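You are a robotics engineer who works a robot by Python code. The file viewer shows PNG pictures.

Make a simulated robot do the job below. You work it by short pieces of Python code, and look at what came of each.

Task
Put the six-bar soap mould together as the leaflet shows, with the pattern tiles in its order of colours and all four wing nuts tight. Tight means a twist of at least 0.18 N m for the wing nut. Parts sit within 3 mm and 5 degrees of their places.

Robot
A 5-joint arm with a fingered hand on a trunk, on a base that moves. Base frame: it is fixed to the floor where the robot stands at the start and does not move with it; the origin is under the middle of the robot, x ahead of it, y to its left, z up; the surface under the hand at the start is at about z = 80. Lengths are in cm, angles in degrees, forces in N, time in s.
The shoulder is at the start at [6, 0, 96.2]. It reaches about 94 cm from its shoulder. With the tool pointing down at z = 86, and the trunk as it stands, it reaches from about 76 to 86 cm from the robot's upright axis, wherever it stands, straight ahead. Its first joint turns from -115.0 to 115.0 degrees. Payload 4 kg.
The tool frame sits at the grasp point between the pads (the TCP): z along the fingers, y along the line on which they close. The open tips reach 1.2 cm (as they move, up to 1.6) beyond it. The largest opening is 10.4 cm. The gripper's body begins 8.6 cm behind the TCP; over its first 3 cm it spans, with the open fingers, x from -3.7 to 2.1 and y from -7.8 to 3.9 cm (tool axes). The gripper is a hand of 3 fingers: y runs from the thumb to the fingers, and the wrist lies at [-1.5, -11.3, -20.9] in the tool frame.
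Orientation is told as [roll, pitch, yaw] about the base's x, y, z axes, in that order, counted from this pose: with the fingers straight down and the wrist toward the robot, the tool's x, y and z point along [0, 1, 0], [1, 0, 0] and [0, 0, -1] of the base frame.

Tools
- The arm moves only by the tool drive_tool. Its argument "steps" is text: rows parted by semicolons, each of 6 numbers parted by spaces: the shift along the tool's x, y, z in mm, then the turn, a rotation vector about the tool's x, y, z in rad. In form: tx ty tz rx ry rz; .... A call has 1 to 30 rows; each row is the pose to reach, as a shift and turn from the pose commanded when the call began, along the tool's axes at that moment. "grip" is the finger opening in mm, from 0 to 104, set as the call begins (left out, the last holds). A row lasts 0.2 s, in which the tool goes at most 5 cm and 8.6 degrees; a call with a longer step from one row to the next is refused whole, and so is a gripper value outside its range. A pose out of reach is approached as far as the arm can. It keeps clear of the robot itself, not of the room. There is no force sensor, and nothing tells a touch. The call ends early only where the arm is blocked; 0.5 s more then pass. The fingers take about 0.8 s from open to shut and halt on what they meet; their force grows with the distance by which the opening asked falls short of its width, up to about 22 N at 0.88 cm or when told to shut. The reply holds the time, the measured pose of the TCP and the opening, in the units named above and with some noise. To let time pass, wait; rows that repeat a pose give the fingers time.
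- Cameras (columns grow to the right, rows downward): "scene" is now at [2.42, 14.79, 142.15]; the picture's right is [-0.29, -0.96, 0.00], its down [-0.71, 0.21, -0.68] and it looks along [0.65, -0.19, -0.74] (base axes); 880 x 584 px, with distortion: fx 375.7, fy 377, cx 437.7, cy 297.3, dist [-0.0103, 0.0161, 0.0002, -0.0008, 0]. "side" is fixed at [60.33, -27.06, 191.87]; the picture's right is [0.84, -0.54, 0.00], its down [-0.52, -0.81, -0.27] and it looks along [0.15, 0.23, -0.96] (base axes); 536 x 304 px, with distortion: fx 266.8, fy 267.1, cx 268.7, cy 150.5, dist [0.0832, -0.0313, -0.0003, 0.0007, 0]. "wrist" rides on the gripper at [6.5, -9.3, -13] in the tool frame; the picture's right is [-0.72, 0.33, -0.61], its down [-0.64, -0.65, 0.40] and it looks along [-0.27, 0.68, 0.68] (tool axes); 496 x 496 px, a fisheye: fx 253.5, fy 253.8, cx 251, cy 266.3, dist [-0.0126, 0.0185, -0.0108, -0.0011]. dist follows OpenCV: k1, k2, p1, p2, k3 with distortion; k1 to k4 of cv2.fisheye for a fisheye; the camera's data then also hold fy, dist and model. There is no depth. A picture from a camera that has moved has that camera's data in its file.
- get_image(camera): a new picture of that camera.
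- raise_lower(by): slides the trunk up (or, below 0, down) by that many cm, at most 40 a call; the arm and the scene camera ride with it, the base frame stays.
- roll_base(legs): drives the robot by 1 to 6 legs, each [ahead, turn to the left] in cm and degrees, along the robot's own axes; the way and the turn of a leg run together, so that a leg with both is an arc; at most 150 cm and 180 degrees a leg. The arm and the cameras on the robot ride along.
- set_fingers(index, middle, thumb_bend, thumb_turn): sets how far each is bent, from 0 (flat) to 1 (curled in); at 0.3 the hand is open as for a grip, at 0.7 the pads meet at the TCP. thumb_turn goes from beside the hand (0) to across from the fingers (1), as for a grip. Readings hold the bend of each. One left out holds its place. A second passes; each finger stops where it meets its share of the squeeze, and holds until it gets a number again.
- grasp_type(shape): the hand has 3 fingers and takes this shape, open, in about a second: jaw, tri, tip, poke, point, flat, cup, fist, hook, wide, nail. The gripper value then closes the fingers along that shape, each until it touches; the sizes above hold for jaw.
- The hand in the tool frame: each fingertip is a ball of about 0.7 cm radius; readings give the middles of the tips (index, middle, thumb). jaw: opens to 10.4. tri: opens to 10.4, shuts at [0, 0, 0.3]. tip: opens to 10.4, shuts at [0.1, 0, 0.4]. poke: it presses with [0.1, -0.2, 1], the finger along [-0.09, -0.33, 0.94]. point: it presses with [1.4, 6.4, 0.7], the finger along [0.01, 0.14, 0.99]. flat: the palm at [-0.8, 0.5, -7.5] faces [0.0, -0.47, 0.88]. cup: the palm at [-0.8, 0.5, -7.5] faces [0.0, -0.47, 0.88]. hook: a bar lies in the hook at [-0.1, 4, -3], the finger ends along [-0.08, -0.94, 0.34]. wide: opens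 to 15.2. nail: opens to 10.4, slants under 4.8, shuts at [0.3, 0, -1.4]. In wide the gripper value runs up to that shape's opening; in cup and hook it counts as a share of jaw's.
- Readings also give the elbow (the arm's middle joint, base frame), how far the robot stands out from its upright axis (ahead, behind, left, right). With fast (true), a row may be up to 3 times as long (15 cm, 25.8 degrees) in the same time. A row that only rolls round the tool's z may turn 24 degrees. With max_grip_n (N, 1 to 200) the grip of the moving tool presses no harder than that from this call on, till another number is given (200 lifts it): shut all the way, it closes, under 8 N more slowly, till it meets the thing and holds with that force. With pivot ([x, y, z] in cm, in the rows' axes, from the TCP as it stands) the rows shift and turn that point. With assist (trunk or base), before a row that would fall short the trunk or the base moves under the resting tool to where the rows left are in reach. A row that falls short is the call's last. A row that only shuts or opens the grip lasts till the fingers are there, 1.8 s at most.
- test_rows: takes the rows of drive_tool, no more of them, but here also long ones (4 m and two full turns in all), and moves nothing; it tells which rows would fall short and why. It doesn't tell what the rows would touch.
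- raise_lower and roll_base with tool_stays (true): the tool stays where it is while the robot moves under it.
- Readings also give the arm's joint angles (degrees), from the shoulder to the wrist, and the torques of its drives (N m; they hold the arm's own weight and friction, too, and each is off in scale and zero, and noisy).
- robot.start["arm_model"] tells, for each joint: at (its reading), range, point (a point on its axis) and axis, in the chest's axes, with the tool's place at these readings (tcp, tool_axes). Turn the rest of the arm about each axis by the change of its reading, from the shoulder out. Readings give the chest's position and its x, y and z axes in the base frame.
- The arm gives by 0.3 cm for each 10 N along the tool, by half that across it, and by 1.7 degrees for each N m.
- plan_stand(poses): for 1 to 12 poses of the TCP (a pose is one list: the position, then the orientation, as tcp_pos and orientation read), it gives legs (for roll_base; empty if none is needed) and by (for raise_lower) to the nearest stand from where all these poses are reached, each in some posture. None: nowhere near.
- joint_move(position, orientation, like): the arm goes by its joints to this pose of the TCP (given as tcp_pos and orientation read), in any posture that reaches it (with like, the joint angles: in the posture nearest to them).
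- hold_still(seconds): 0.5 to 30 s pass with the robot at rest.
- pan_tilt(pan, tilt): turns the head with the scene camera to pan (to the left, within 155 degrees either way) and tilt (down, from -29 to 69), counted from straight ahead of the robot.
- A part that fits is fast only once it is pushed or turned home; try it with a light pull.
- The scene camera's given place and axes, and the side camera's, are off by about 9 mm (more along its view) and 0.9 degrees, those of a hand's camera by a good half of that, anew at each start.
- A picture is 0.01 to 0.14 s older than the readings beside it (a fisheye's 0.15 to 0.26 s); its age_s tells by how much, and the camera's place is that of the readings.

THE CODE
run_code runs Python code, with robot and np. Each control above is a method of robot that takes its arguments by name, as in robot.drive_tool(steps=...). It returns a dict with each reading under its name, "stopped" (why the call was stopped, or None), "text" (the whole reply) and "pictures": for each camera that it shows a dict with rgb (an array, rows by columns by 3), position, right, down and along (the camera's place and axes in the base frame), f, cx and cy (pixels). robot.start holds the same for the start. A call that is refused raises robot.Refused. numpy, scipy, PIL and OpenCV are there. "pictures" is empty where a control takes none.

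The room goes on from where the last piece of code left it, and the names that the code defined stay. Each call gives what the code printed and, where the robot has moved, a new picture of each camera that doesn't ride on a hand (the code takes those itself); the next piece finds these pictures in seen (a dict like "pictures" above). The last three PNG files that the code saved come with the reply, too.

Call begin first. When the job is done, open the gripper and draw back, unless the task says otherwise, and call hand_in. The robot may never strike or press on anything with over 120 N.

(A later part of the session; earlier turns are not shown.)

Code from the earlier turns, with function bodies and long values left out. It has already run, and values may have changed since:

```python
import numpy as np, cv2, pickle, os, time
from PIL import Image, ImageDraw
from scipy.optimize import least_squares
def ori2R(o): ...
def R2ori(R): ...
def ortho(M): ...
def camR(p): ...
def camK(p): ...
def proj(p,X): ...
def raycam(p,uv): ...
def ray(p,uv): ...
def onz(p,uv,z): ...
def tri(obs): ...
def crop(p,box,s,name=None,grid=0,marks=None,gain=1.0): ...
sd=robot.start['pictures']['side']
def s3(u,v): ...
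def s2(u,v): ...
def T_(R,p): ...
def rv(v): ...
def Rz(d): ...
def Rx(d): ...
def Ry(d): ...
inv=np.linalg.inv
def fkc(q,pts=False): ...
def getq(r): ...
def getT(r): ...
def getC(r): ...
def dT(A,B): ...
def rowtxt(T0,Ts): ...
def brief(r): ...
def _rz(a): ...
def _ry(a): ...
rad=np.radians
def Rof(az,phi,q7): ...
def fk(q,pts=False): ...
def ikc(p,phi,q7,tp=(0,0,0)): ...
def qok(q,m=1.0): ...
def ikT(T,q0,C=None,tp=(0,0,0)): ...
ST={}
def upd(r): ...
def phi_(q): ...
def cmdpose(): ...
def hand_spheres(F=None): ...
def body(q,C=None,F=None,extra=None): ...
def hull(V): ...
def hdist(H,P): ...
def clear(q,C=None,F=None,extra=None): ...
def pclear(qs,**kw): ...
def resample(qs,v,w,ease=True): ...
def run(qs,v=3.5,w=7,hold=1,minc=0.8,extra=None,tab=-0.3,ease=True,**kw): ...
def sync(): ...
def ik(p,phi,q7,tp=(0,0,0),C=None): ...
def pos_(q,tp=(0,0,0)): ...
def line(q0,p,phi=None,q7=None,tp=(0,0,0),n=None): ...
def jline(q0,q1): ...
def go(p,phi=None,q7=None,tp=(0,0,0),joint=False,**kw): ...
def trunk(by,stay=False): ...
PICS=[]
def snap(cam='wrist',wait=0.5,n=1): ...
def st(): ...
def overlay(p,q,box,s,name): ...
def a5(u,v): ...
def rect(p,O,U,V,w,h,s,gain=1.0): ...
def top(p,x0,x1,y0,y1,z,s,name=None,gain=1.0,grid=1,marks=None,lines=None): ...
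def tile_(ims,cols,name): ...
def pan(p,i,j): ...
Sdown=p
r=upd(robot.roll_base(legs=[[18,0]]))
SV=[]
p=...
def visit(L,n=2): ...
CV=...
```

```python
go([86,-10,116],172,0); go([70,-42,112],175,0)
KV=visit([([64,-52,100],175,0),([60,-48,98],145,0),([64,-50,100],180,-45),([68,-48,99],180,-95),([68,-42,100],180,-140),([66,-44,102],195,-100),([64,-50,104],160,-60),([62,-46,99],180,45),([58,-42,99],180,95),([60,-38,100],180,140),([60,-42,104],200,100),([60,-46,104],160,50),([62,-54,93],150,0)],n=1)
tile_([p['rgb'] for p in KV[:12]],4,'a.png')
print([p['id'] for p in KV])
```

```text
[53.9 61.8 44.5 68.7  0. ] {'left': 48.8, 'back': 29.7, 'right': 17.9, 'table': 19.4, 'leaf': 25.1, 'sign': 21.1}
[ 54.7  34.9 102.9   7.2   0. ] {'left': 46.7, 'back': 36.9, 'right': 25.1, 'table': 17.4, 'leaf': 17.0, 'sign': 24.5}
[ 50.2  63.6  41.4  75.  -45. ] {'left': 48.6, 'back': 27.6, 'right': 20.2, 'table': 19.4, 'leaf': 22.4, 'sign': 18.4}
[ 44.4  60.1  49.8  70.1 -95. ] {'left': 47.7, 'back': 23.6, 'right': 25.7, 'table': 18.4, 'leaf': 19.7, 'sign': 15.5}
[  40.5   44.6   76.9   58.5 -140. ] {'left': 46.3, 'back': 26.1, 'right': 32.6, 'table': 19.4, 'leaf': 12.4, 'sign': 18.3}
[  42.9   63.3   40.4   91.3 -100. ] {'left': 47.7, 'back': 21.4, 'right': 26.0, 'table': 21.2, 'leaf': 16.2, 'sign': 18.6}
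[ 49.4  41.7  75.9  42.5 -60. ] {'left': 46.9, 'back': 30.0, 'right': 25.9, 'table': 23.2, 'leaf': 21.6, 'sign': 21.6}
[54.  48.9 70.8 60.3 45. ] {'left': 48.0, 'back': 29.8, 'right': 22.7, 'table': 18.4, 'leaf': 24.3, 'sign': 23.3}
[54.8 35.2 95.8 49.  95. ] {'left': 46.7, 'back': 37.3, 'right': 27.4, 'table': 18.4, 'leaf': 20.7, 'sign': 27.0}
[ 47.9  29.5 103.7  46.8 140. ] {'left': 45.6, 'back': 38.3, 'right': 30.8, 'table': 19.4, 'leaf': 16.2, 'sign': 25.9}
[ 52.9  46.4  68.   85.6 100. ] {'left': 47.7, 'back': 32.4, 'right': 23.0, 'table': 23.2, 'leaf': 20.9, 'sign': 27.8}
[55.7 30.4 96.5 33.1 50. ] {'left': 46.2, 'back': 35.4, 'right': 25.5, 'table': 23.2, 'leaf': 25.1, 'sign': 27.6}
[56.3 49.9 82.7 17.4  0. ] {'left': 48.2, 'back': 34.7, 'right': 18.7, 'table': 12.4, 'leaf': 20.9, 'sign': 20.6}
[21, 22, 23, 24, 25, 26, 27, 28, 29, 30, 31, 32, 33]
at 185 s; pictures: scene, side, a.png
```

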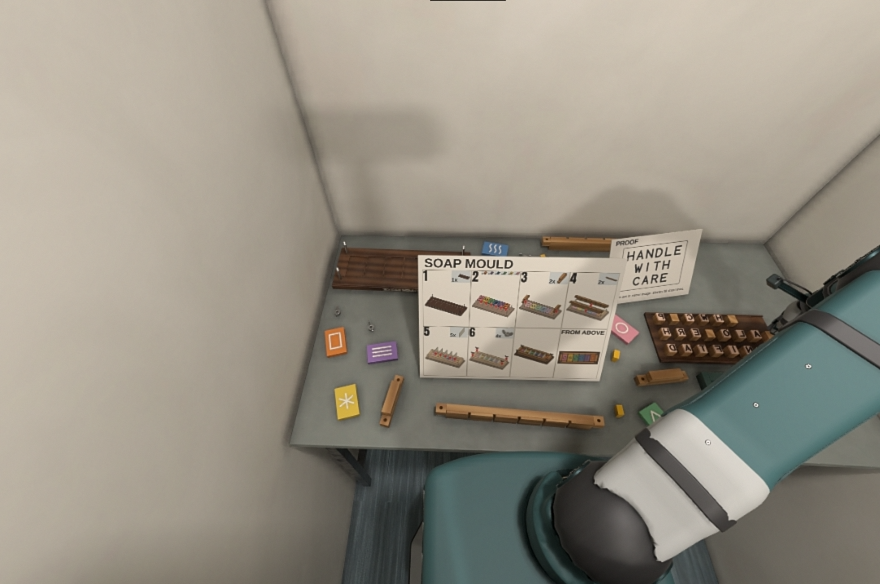

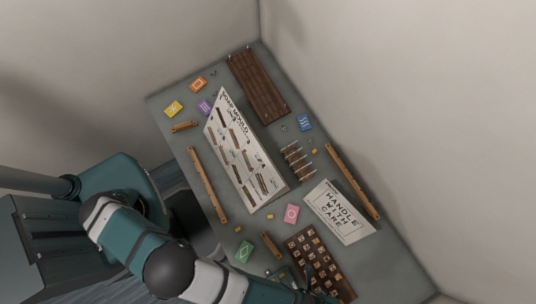

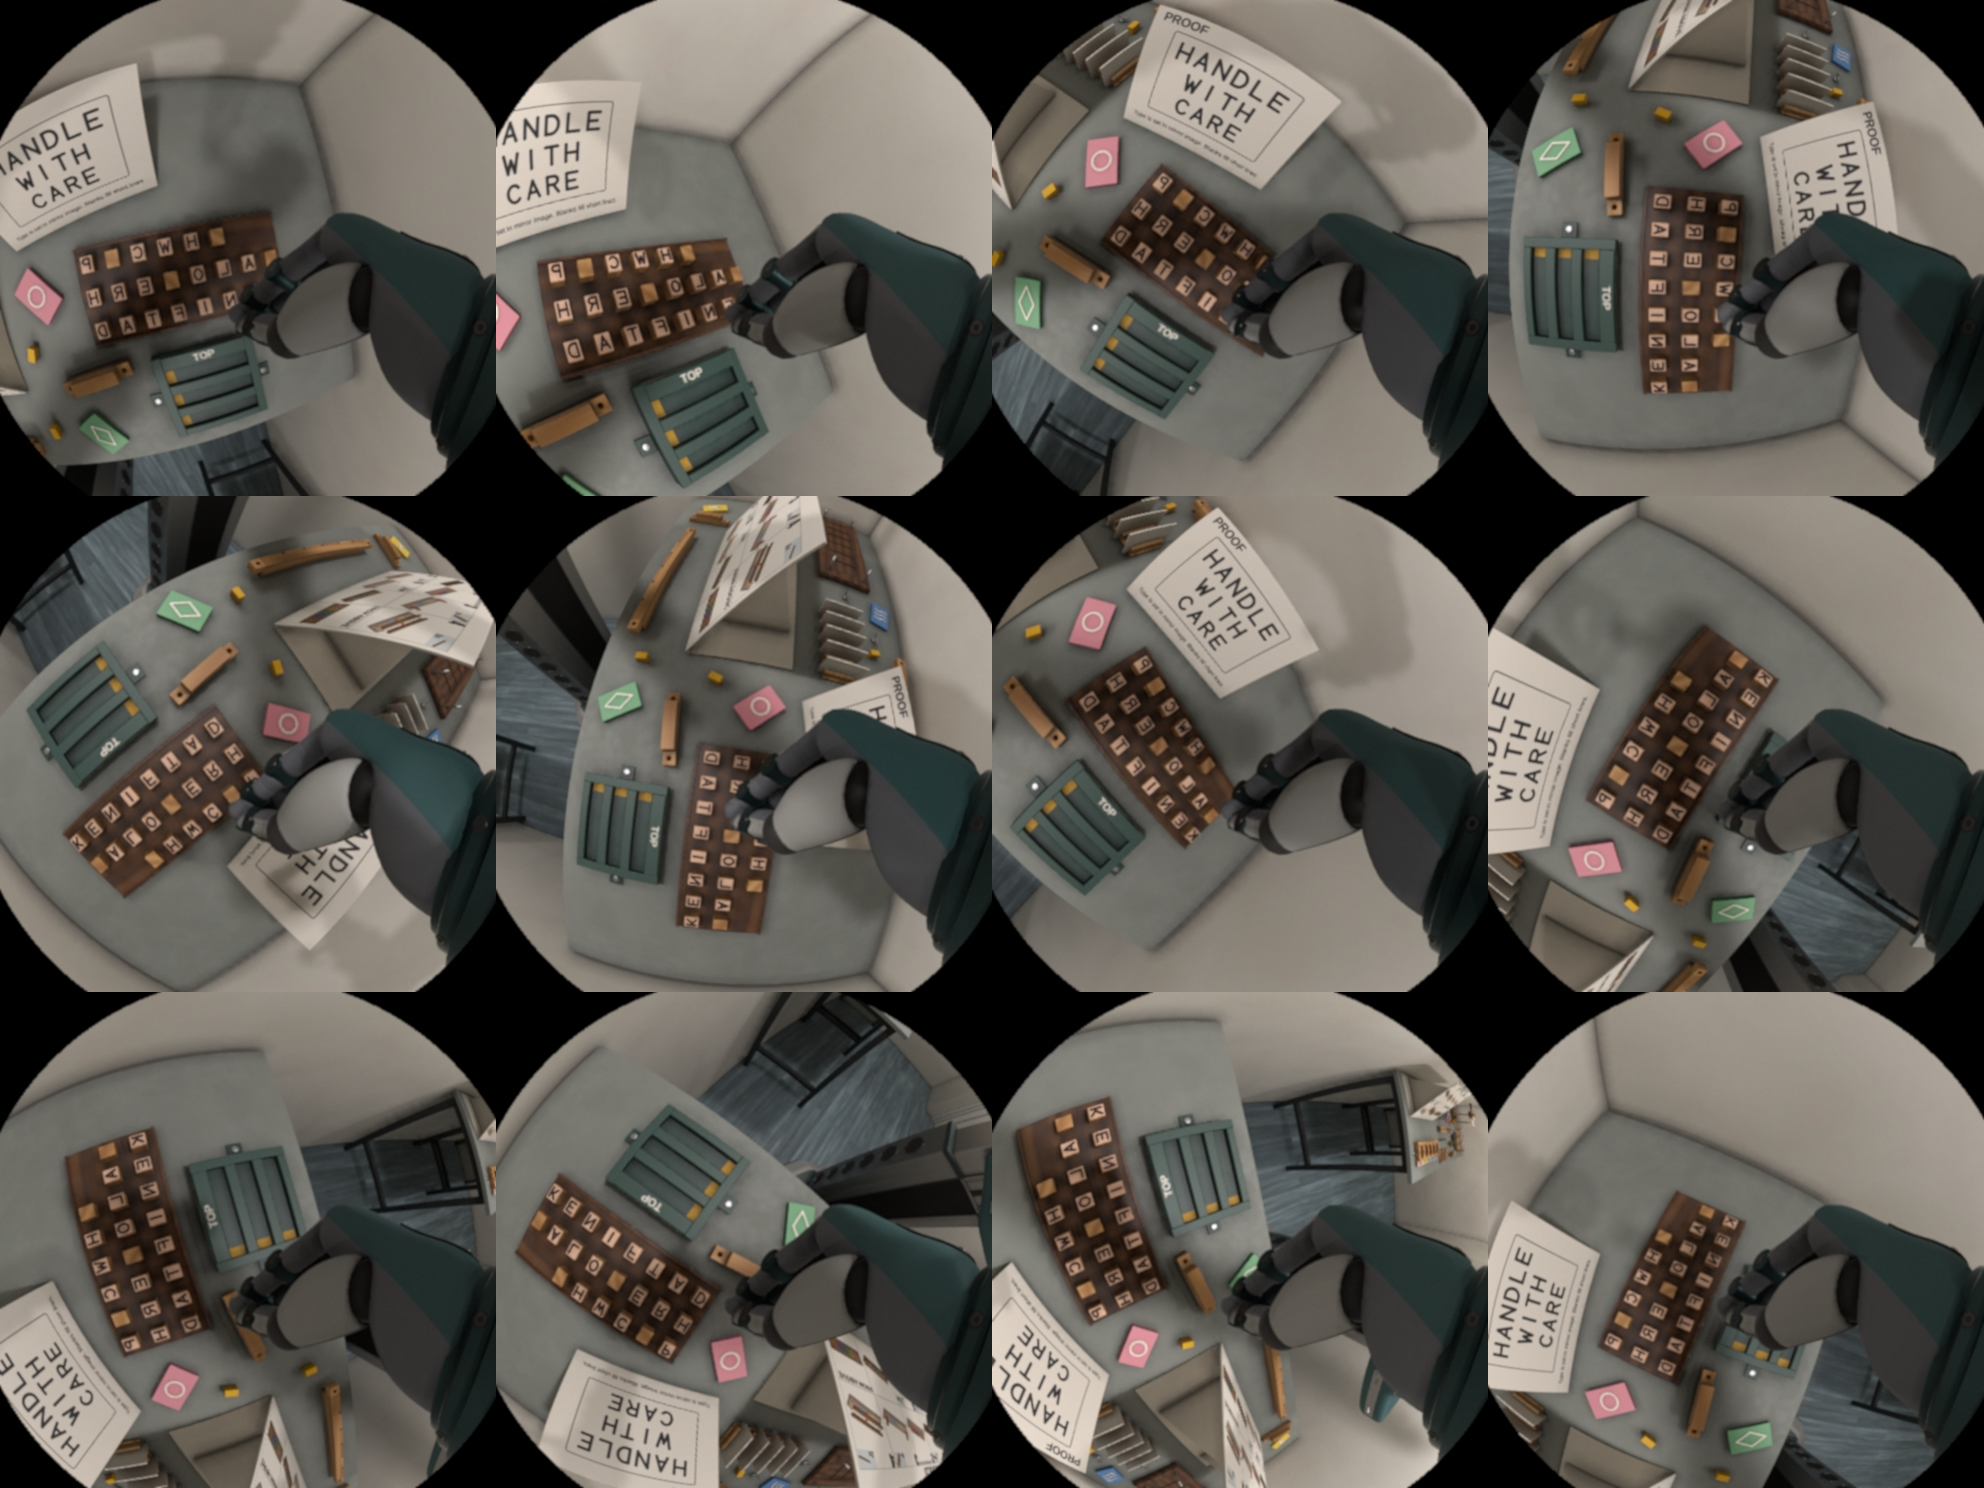

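```python
def camT(p): return T_(camR(p),p['position'])
X0s=[inv(p['T'])@camT(p) for p in KV]
print(np.array([dT(X0s[0],x) for x in X0s]).round(2)); print(X0s[0])
tile_([top(KV[i],38,92,-72,-18,82.5,16,grid=5) for i in (3,8,6,4)],2,'a.png')
```

```text
[[ 0.    0.    0.   -0.   -0.    0.  ]
 [ 0.02  0.1   0.25 -0.    0.02  0.09]
 [-0.03 -0.03  0.17 -0.11  0.08  0.16]
 [ 0.08  0.22  0.17  0.02 -0.08  0.24]
 [-0.04  0.15  0.2  -0.06  0.06  0.01]
 [ 0.03  0.09  0.24 -0.21  0.02 -0.15]
 [ 0.2   0.19  0.12  0.09  0.02  0.04]
 [-0.02  0.11  0.11 -0.03  0.01  0.07]
 [-0.19  0.04  0.19  0.06  0.1  -0.28]
 [ 0.15  0.32  0.29  0.01 -0.06  0.09]
 [-0.21  0.19  0.09  0.04  0.11  0.07]
 [ 0.08  0.11  0.2  -0.03  0.02  0.06]
 [ 0.03 -0.    0.25  0.01  0.08  0.05]]
[[ -0.719  -0.641  -0.268   6.655]
 [  0.327  -0.652   0.684  -9.379]
 [ -0.614   0.404   0.678 -13.134]
 [  0.      0.      0.      1.   ]]
at 185 s; pictures: a.png
```

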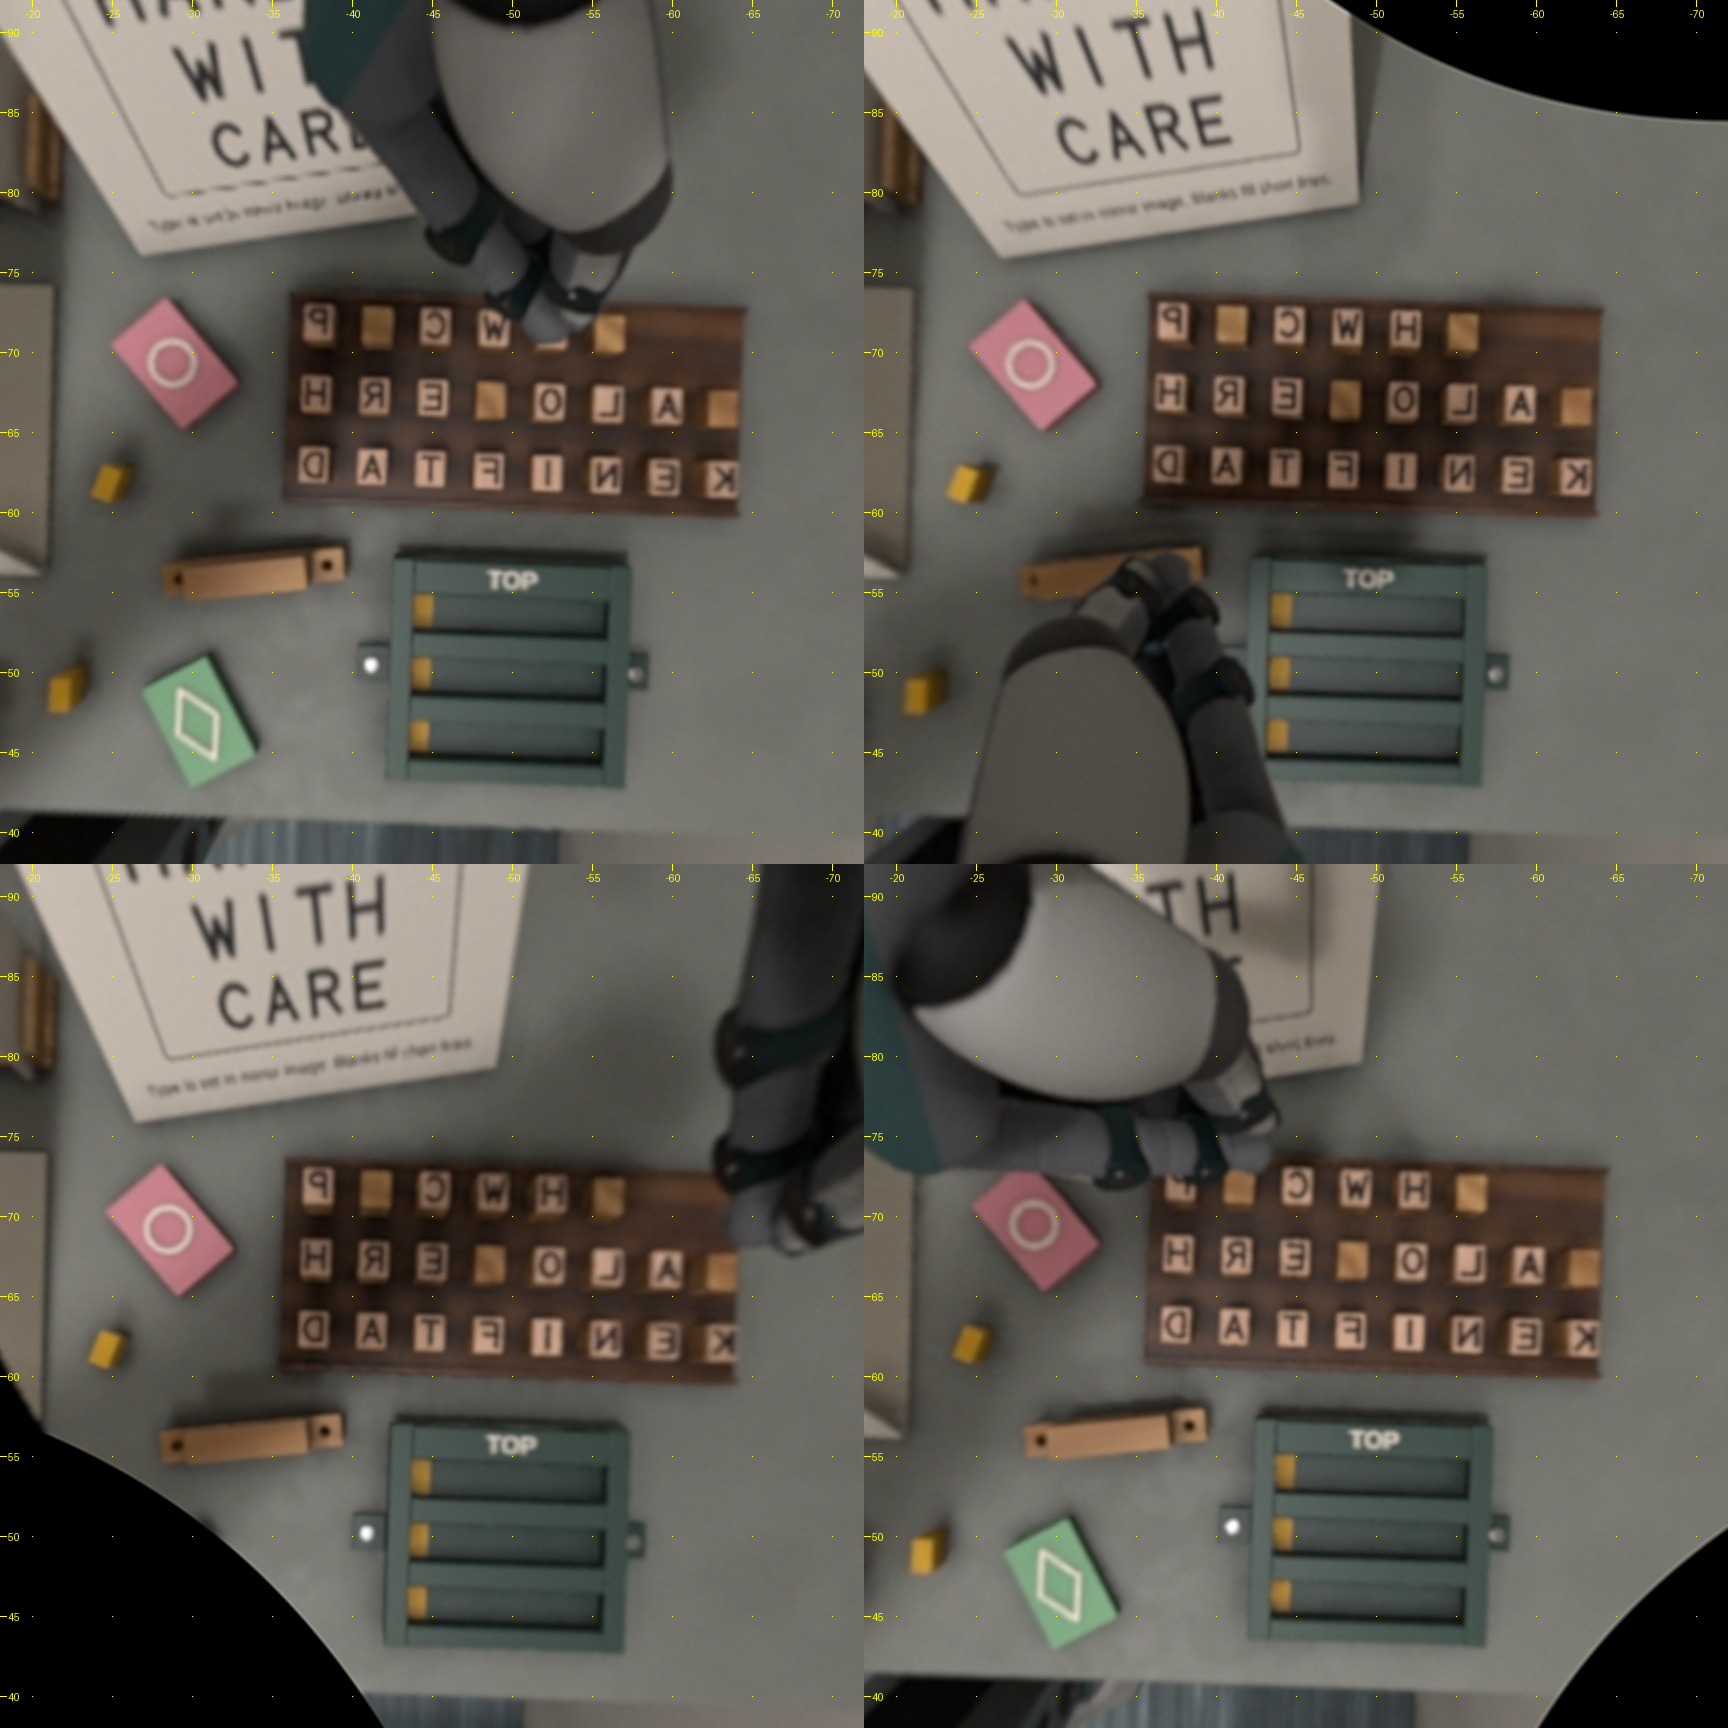

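```python
lib = r'''
def withT(p,T):
    q=dict(p); q.update(position=T[:3,3].copy(),right=T[:3,0].copy(),down=T[:3,1].copy(),along=T[:3,2].copy()); return q
def camT(p): return T_(camR(p),p['position'])
def se(x): return T_(rv(rad(np.array(x[3:6]))),x[:3])
def patch(p,X,U,V,h,s): return cv2.cvtColor(rect(p,np.array(X)-U*h-V*h,U,V,2*h,2*h,s),cv2.COLOR_RGB2GRAY).astype(np.float32)
def subpk(m):
    i,j=np.unravel_index(m.argmax(),m.shape)
    if i in(0,m.shape[0]-1) or j in(0,m.shape[1]-1): return None
    dx=.5*(m[i,j-1]-m[i,j+1])/(m[i,j-1]-2*m[i,j]+m[i,j+1]); dy=.5*(m[i-1,j]-m[i+1,j])/(m[i-1,j]-2*m[i,j]+m[i+1,j])
    return j+dx,i+dy,m[i,j]
def match(tm,p,X,U,V,h,srch,s):
    im=patch(p,X,U,V,h+srch,s); k=subpk(cv2.matchTemplate(im,tm,cv2.TM_CCOEFF_NORMED))
    if k is None: return None
    return np.array(X)+U*(k[0]/s-srch)+V*(k[1]/s-srch),k[2]
UH=np.array([0,-1.,0]); VH=np.array([-1.,0,0])
'''
open('lib5.py','a').write(lib); exec(lib)
def f8(u,v,z=82.5): return np.array([92-v/16,-18-(u-864)/16,z])
feats=[(f8(*uv),UH,VH,0.9,KV[8]) for uv in [(1172,322),(1289,326),(1347,328),(1405,330),(1170,393),(1229,395),(1286,397),(1404,400),(1462,402),(1520,404),(1168,465),(1226,467),(1285,468),(1343,470),(1401,471),(1459,472),(1517,473),(1575,475)]]
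feats+=[(f8(1368,579),UH,VH,1.5,KV[8]),(onz(KV[8],proj(KV[8],f8(1031,364)),81)[0],UH,VH,2.0,KV[8]),(onz(KV[3],proj(KV[3],f8(864+196,724)),81)[0],UH,VH,2.2,KV[3])]
# sign letters
sBL=np.array([77,-25.3,80.]); sBR=np.array([80.3,-49.5,80.]); sTR=np.array([90.3,-48.2,95.])
SU=(sBR-sBL)/np.linalg.norm(sBR-sBL); SVv=sBR-sTR; SVv-=SU*(SVv@SU); SVv/=np.linalg.norm(SVv)
for a in (6,9.5,13,16.5):
    for b in (4.5,8.5,12):
        feats.append((sBL+SU*a-SVv*b,SU,SVv,1.5,KV[2]))
def gather(views,feats,Xs=None,thr=0.85):
    obs=[]
    for k,(X,U,V,h,ref) in enumerate(feats):
        X=X if Xs is None else Xs[k]
        ref=[v for v in views if v['id']==ref['id']][0]
        tm=patch(ref,X,U,V,h,20)
        for i,p in enumerate(views):
            uv=proj(p,X)[0]
            if np.hypot(*(uv-[251,266]))>255 or uv.min()<10 or uv.max()>486: continue
            m=match(tm,p,X,U,V,h,1.0,20)
            if m and m[1]>thr: obs.append((i,k,proj(p,m[0])[0]))
    return obs
obs=gather(KV,feats); print(len(obs))
def ba(views,obs,X0,base,sp=None):
    n=len(X0); I=np.array([o[0] for o in obs]); K=np.array([o[1] for o in obs]); UV=np.array([o[2] for o in obs])
    def f(x):
        D=se(x[:6]); X=x[6:6+3*n].reshape(-1,3); out=np.zeros_like(UV)
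        for i,p in enumerate(views):
            B=base[i] if sp is None else base[i]@se(x[6+3*n+6*i:12+3*n+6*i])
            if (I==i).any(): out[I==i]=proj(withT(p,B@D),X[K[I==i]])-UV[I==i]
        pr=[] if sp is None else (x[6+3*n:].reshape(-1,6)/sp).ravel()*0.25
        return np.r_[out.ravel(),(X-X0).ravel()*0.01,pr]
    x=np.r_[np.zeros(6),np.ravel(X0),np.zeros(0 if sp is None else 6*len(views))]
    s=least_squares(f,x,loss='soft_l1',f_scale=0.5); e=s.fun[:2*len(obs)].reshape(-1,2)
    print('rms',np.sqrt((e**2).mean()),'med',np.median(np.linalg.norm(e,axis=1)),'D',s.x[:6]); return s.x
Xm=np.mean([dT(X0s[0],x) for x in X0s],0); XC=X0s[0]@se(Xm)
X0=np.array([f[0] for f in feats])
xa=ba(KV,obs,X0,[camT(p) for p in KV])
xb=ba(KV,obs,X0,[p['T']@XC for p in KV])
xc=ba(KV,obs,X0,[p['Tc']@XC for p in KV])
xd=ba(KV,obs,X0,[camT(p) for p in KV],sp=np.array([.1,.1,.1,.1,.1,.1]))
print(xd[6+3*len(X0):].reshape(-1,6).round(2)); print(xd[6:6+3*len(X0)].reshape(-1,3))
```

```text
350
rms 0.37908687455235984 med 0.49659158085765 D [-0.007 -0.312 -0.001  0.14  -0.069 -0.414]
rms 0.47431518401127276 med 0.5088996098085441 D [-0.029 -0.288  0.086  0.165 -0.076 -0.46 ]
rms 0.5385068444289147 med 0.6310435609407976 D [ 0.091 -0.182 -0.149  0.134 -0.047  0.064]
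rms 0.09041256674811161 med 0.0755100905366734 D [ 0.002 -0.224  0.007  0.206 -0.064 -0.203]
[[ 0.01  0.05  0.1  -0.03  0.03  0.05]
 [ 0.04 -0.04  0.04 -0.05  0.04  0.07]
 [-0.03  0.05 -0.08 -0.    0.01 -0.04]
 [ 0.04 -0.04  0.04  0.03  0.03 -0.11]
 [ 0.05 -0.   -0.    0.01 -0.   -0.02]
 [ 0.02  0.03  0.03  0.01  0.01  0.  ]
 [-0.07  0.02  0.   -0.02 -0.04 -0.01]
 [-0.06 -0.03 -0.01 -0.01 -0.03  0.05]
 [ 0.01  0.05 -0.05 -0.08 -0.01  0.11]
 [ 0.03 -0.09 -0.05  0.04  0.01  0.01]
 [ 0.   -0.01 -0.05  0.06  0.   -0.06]
 [-0.05 -0.01  0.02  0.01 -0.04 -0.02]
 [-0.01  0.02  0.01  0.04 -0.03 -0.04]]
[[ 71.673 -37.58   82.923]
 [ 71.457 -44.795  82.939]
 [ 71.323 -48.382  82.949]
 [ 71.244 -51.965  82.964]
 [ 67.29  -37.477  82.958]
 [ 67.17  -41.105  82.957]
 [ 67.068 -44.622  82.92 ]
 [ 66.898 -51.915  82.929]
 [ 66.782 -55.496  82.954]
 [ 66.688 -59.104  82.892]
 [ 62.841 -37.359  82.949]
 [ 62.729 -40.934  82.921]
 [ 62.677 -44.568  82.896]
 [ 62.565 -48.147  82.919]
 [ 62.503 -51.745  82.863]
 [ 62.441 -55.327  82.894]
 [ 62.412 -58.911  82.916]
 [ 62.293 -62.506  82.923]
 [ 55.772 -49.744  82.247]
 [ 69.512 -27.833  81.128]
 [ 46.087 -29.549  81.341]
 [ 79.991 -30.941  84.656]
 [ 81.919 -30.804  88.207]
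 [ 83.702 -30.601  91.161]
 [ 80.496 -34.315  84.611]
 [ 82.473 -34.1    88.12 ]
 [ 84.199 -33.91   91.121]
 [ 80.989 -37.688  84.568]
 [ 82.987 -37.439  88.053]
 [ 84.675 -37.235  91.093]
 [ 81.468 -41.076  84.54 ]
 [ 83.466 -40.801  88.029]
 [ 85.162 -40.565  91.061]]
at 185 s; pictures: none, as the robot has not moved
```

```python
def fuseT(p,w=(1,1,1)):
    A=camT0(p)@inv(XC); B=p['T']; Cq=p['C']@fk(p['q'])
    return A@se((w[1]*dT(A,B)+w[2]*dT(A,Cq))/sum(w))
for p in PICS:
    if 'T0' not in p: p['T0']=camT(p)
def camT0(p): return p['T0']
for w in [(1,1,0),(1,1,1),(1,0,1),(0,0,1),(2,1,1)]:
    print(w); xx=ba(KV,obs,X0,[fuseT(p,w)@XC for p in KV])
xd=ba(KV,obs,X0,[fuseT(p)@XC for p in KV],sp=np.array([.04,.04,.04,.05,.05,.05]))
print(xd[6+3*len(X0):].reshape(-1,6).round(2))
XCAL=XC@se(xd[:6]); print(XCAL)
```

```text
(1, 1, 0)
rms 0.3312705379723861 med 0.3918687345514944 D [-0.015 -0.302  0.057  0.14  -0.08  -0.429]
(1, 1, 1)
rms 0.25321895312803516 med 0.29934199745931556 D [ 0.022 -0.293  0.017  0.151 -0.09  -0.405]
(1, 0, 1)
rms 0.2467632640802281 med 0.3266228017228361 D [ 0.055 -0.295 -0.043  0.154 -0.104 -0.385]
(0, 0, 1)
rms 0.27952124808322587 med 0.33677912850481456 D [ 0.109 -0.288 -0.104  0.157 -0.12  -0.368]
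(2, 1, 1)
rms 0.26254772500564905 med 0.3415508255184643 D [ 0.018 -0.298  0.014  0.146 -0.089 -0.407]
rms 0.09290316856967745 med 0.07937972859713995 D [ 0.014 -0.208  0.041  0.221 -0.08  -0.24 ]
[[ 0.    0.03  0.01 -0.02  0.01  0.02]
 [ 0.03 -0.02  0.04 -0.02  0.04  0.06]
 [-0.05  0.   -0.04  0.   -0.02 -0.01]
 [ 0.01 -0.03  0.02  0.04  0.01 -0.01]
 [ 0.01 -0.    0.    0.01  0.   -0.03]
 [ 0.01  0.03  0.02 -0.02  0.01 -0.03]
 [-0.01  0.02 -0.03 -0.01 -0.01 -0.01]
 [-0.02 -0.   -0.   -0.02 -0.02  0.05]
 [-0.01  0.01 -0.   -0.03 -0.    0.02]
 [ 0.05 -0.02 -0.01  0.02  0.02  0.01]
 [-0.03 -0.02 -0.04  0.04 -0.03 -0.02]
 [-0.01  0.01  0.02 -0.01 -0.   -0.02]
 [ 0.   -0.01  0.02  0.02  0.   -0.01]]
[[ -0.717  -0.645  -0.265   6.64 ]
 [  0.33   -0.649   0.686  -9.162]
 [ -0.614   0.404   0.678 -13.038]
 [  0.      0.      0.      1.   ]]
at 185 s; pictures: none, as the robot has not moved
```

```python
lib = r'''
def fuseT(p):
    A=p['T0']@inv(XC); B=p['T']; Cq=p['C']@fk(p['q'])
    return A@se((dT(A,B)+dT(A,Cq))/3)
def setcam(p,T): p.update(position=T[:3,3].copy(),right=T[:3,0].copy(),down=T[:3,1].copy(),along=T[:3,2].copy())
def calib(p):
    if 'T0' not in p: p['T0']=camT(p)
    if p['cam']=='wrist':
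        p['Tf']=fuseT(p); setcam(p,p['Tf']@XCAL)
    return p
if '_snap' not in globals(): _snap=snap
def snap(cam='wrist',wait=0.5,n=1): return calib(_snap(cam,wait,n))
'''
open('lib5.py','a').write(lib); exec(lib)
for p in PICS: calib(p)
tile_([top(CV[0],78,104,4,52,81.5,36,gain=1.7,grid=2),top(CV[1],78,104,4,52,81.5,36,gain=1.7,grid=2)],1,'a.png')
tile_([top(CV[i],76,104,-24,14,81,23,gain=1.6,grid=2) for i in (2,3,4,5)],2,'b.png')
```

```text
at 185 s; pictures: a.png, b.png
```

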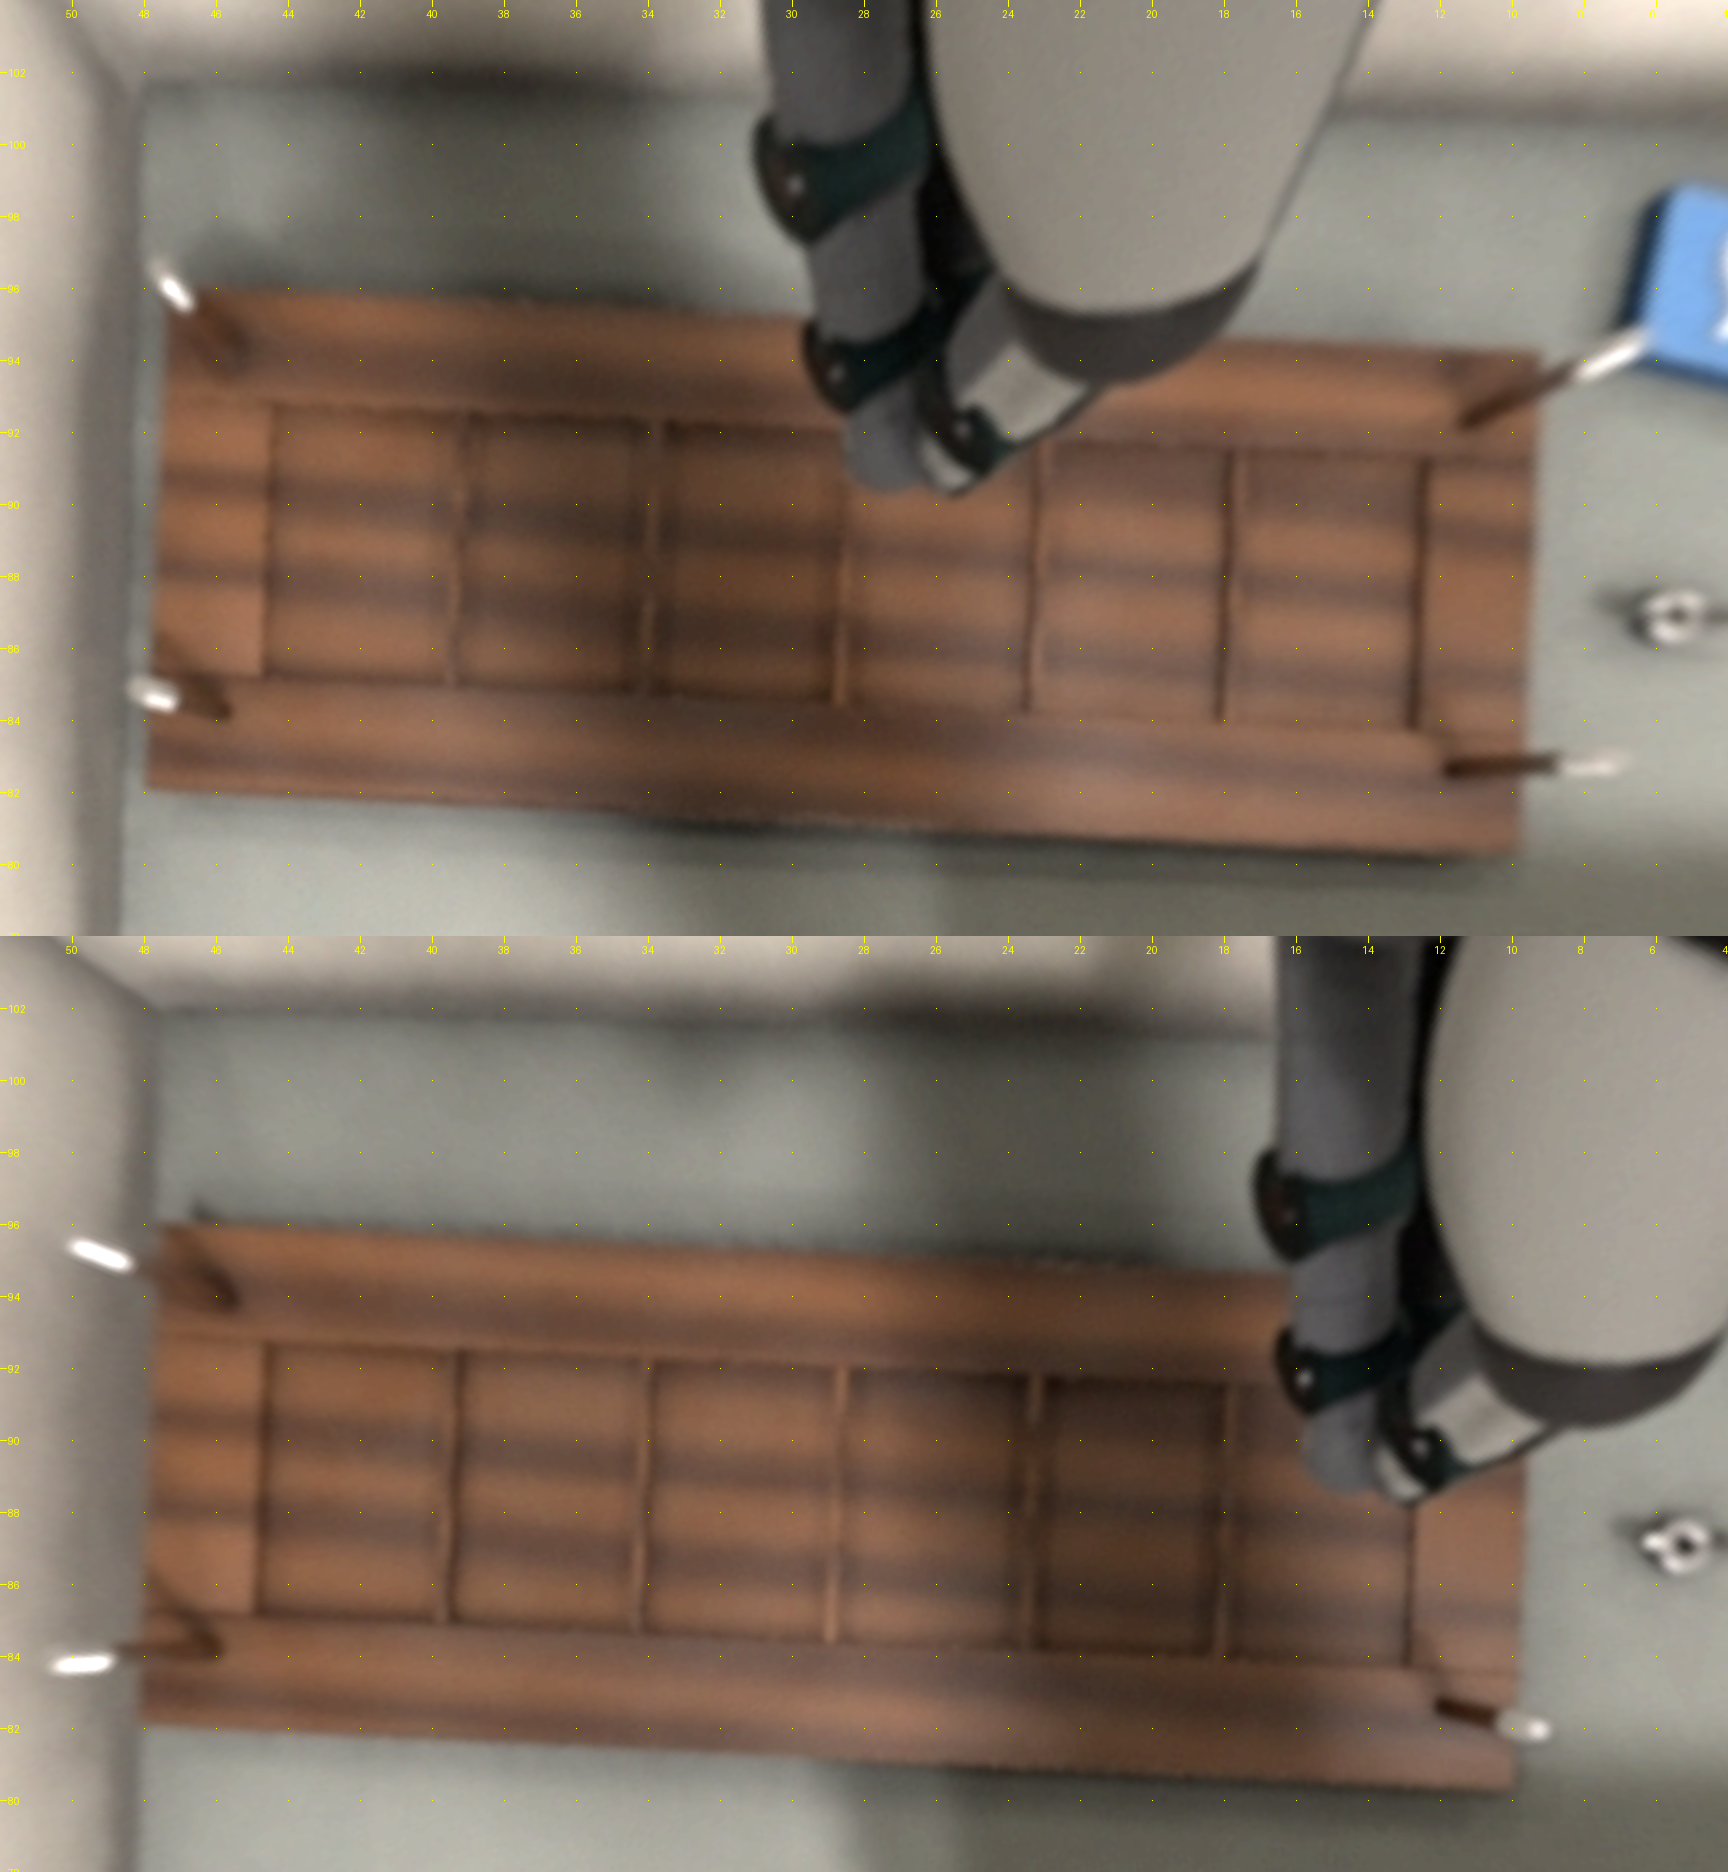

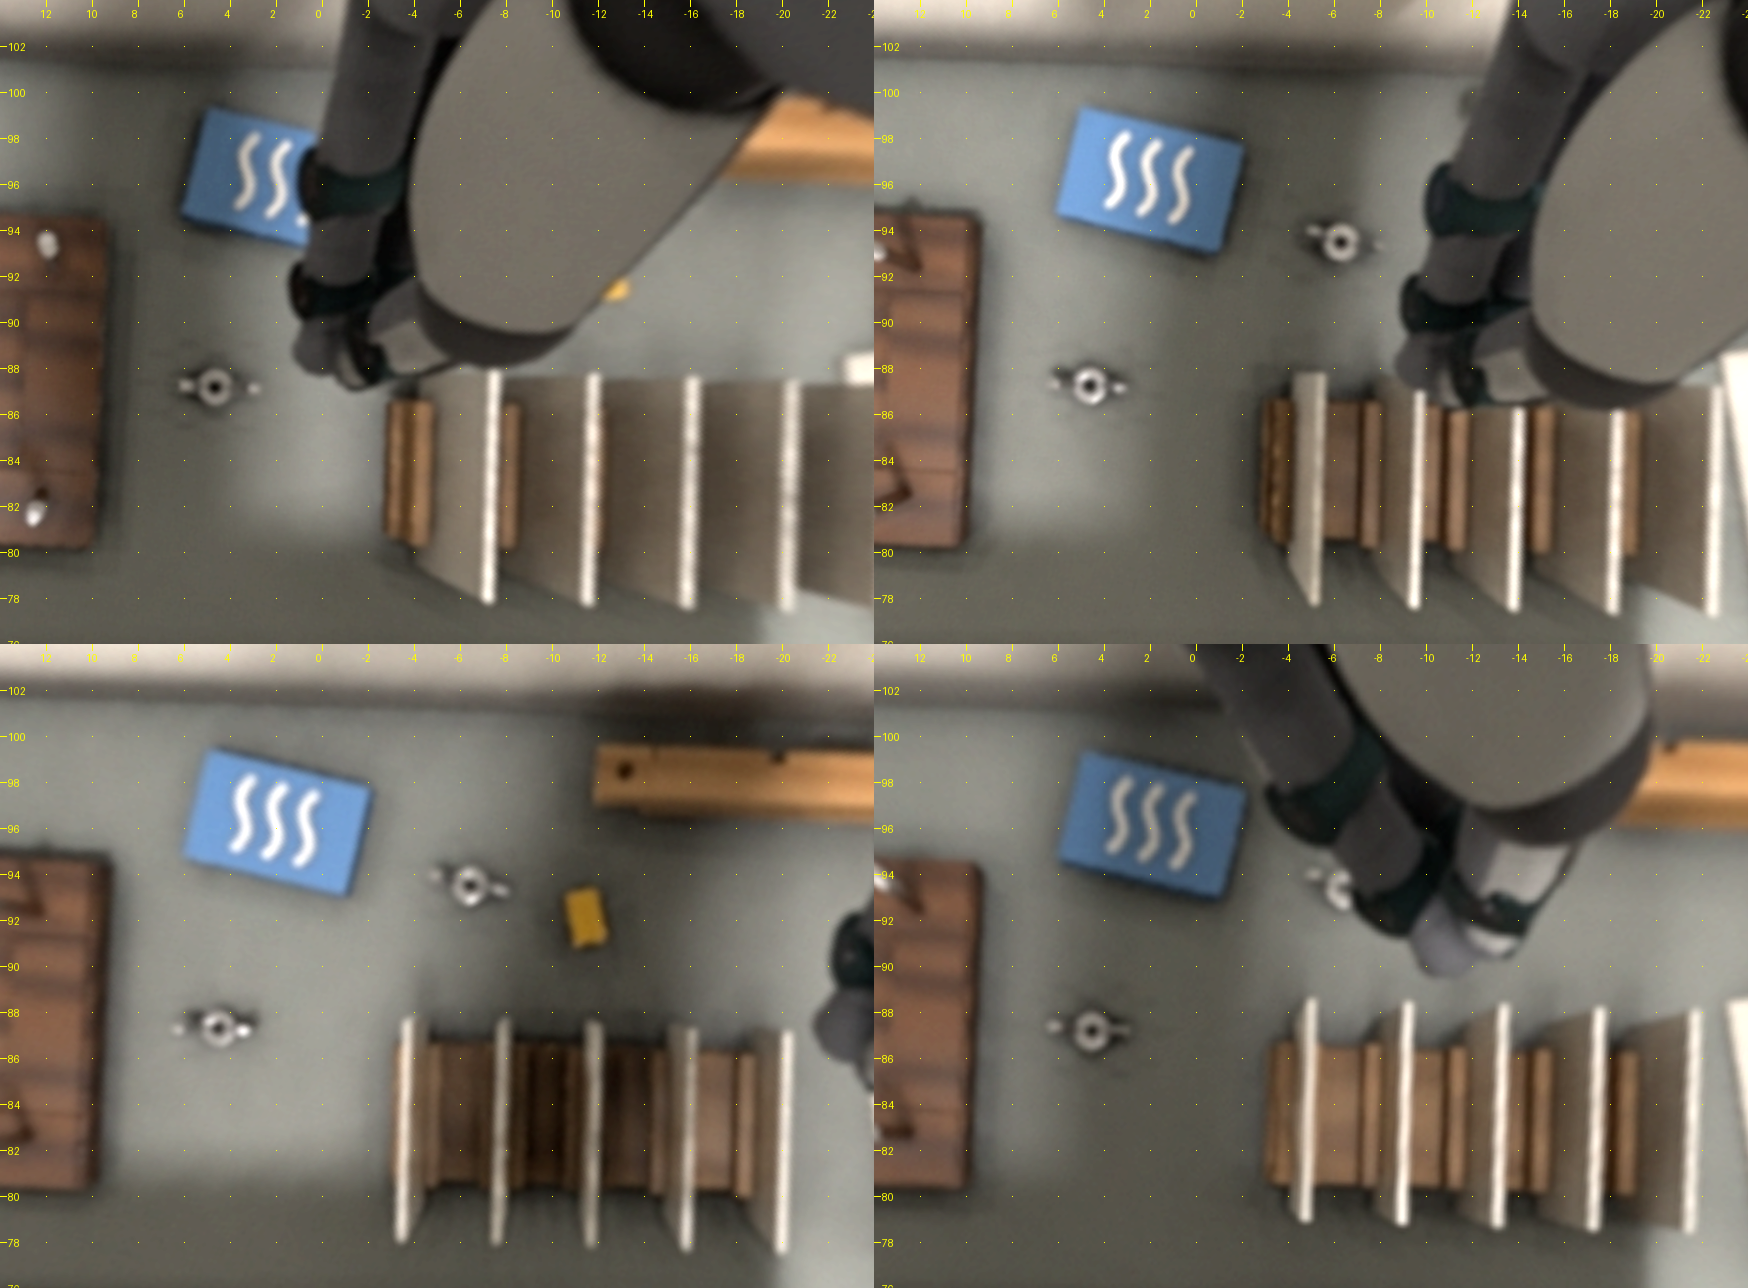

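```python
lib = r'''
def vis(p,X,m=8):
    uv=proj(p,X)[0]; return np.hypot(*(uv-[251,266]))<262 and uv.min()>m and uv.max()<496-m
def zoom(ps,X,h=14,s=10,gain=1.2,marks=None):
    ims=[]
    for p in ps:
        uv=proj(p,X)[0]; c=np.round(uv).astype(int)
        im=crop(p,(c[0]-h,c[1]-h,c[0]+h,c[1]+h),s,grid=5,marks=[uv] if marks is None else proj(p,marks),gain=gain)
        ImageDraw.Draw(im).text((2*h*s-40,2*h*s-12),'#%d'%p['id'],fill=(0,255,255)); ims.append(im)
    return ims
'''
open('lib5.py','a').write(lib); exec(lib)
WP=[p for p in PICS if p['cam']=='wrist']
ims=[]
for X,ids in [([72,21.5,105],(4,5,13,14,12)),([72,-21,105],(2,3,6,7,11)),([86.5,-23,94.5],(23,24,26,27,10)),([90,-48,94.5],(21,22,23,25,27))]:
    ims+=zoom([PICS[i] for i in ids],X,h=18,s=10)
tile_(ims,5,'a.png')
```

```text
at 185 s; pictures: a.png
```

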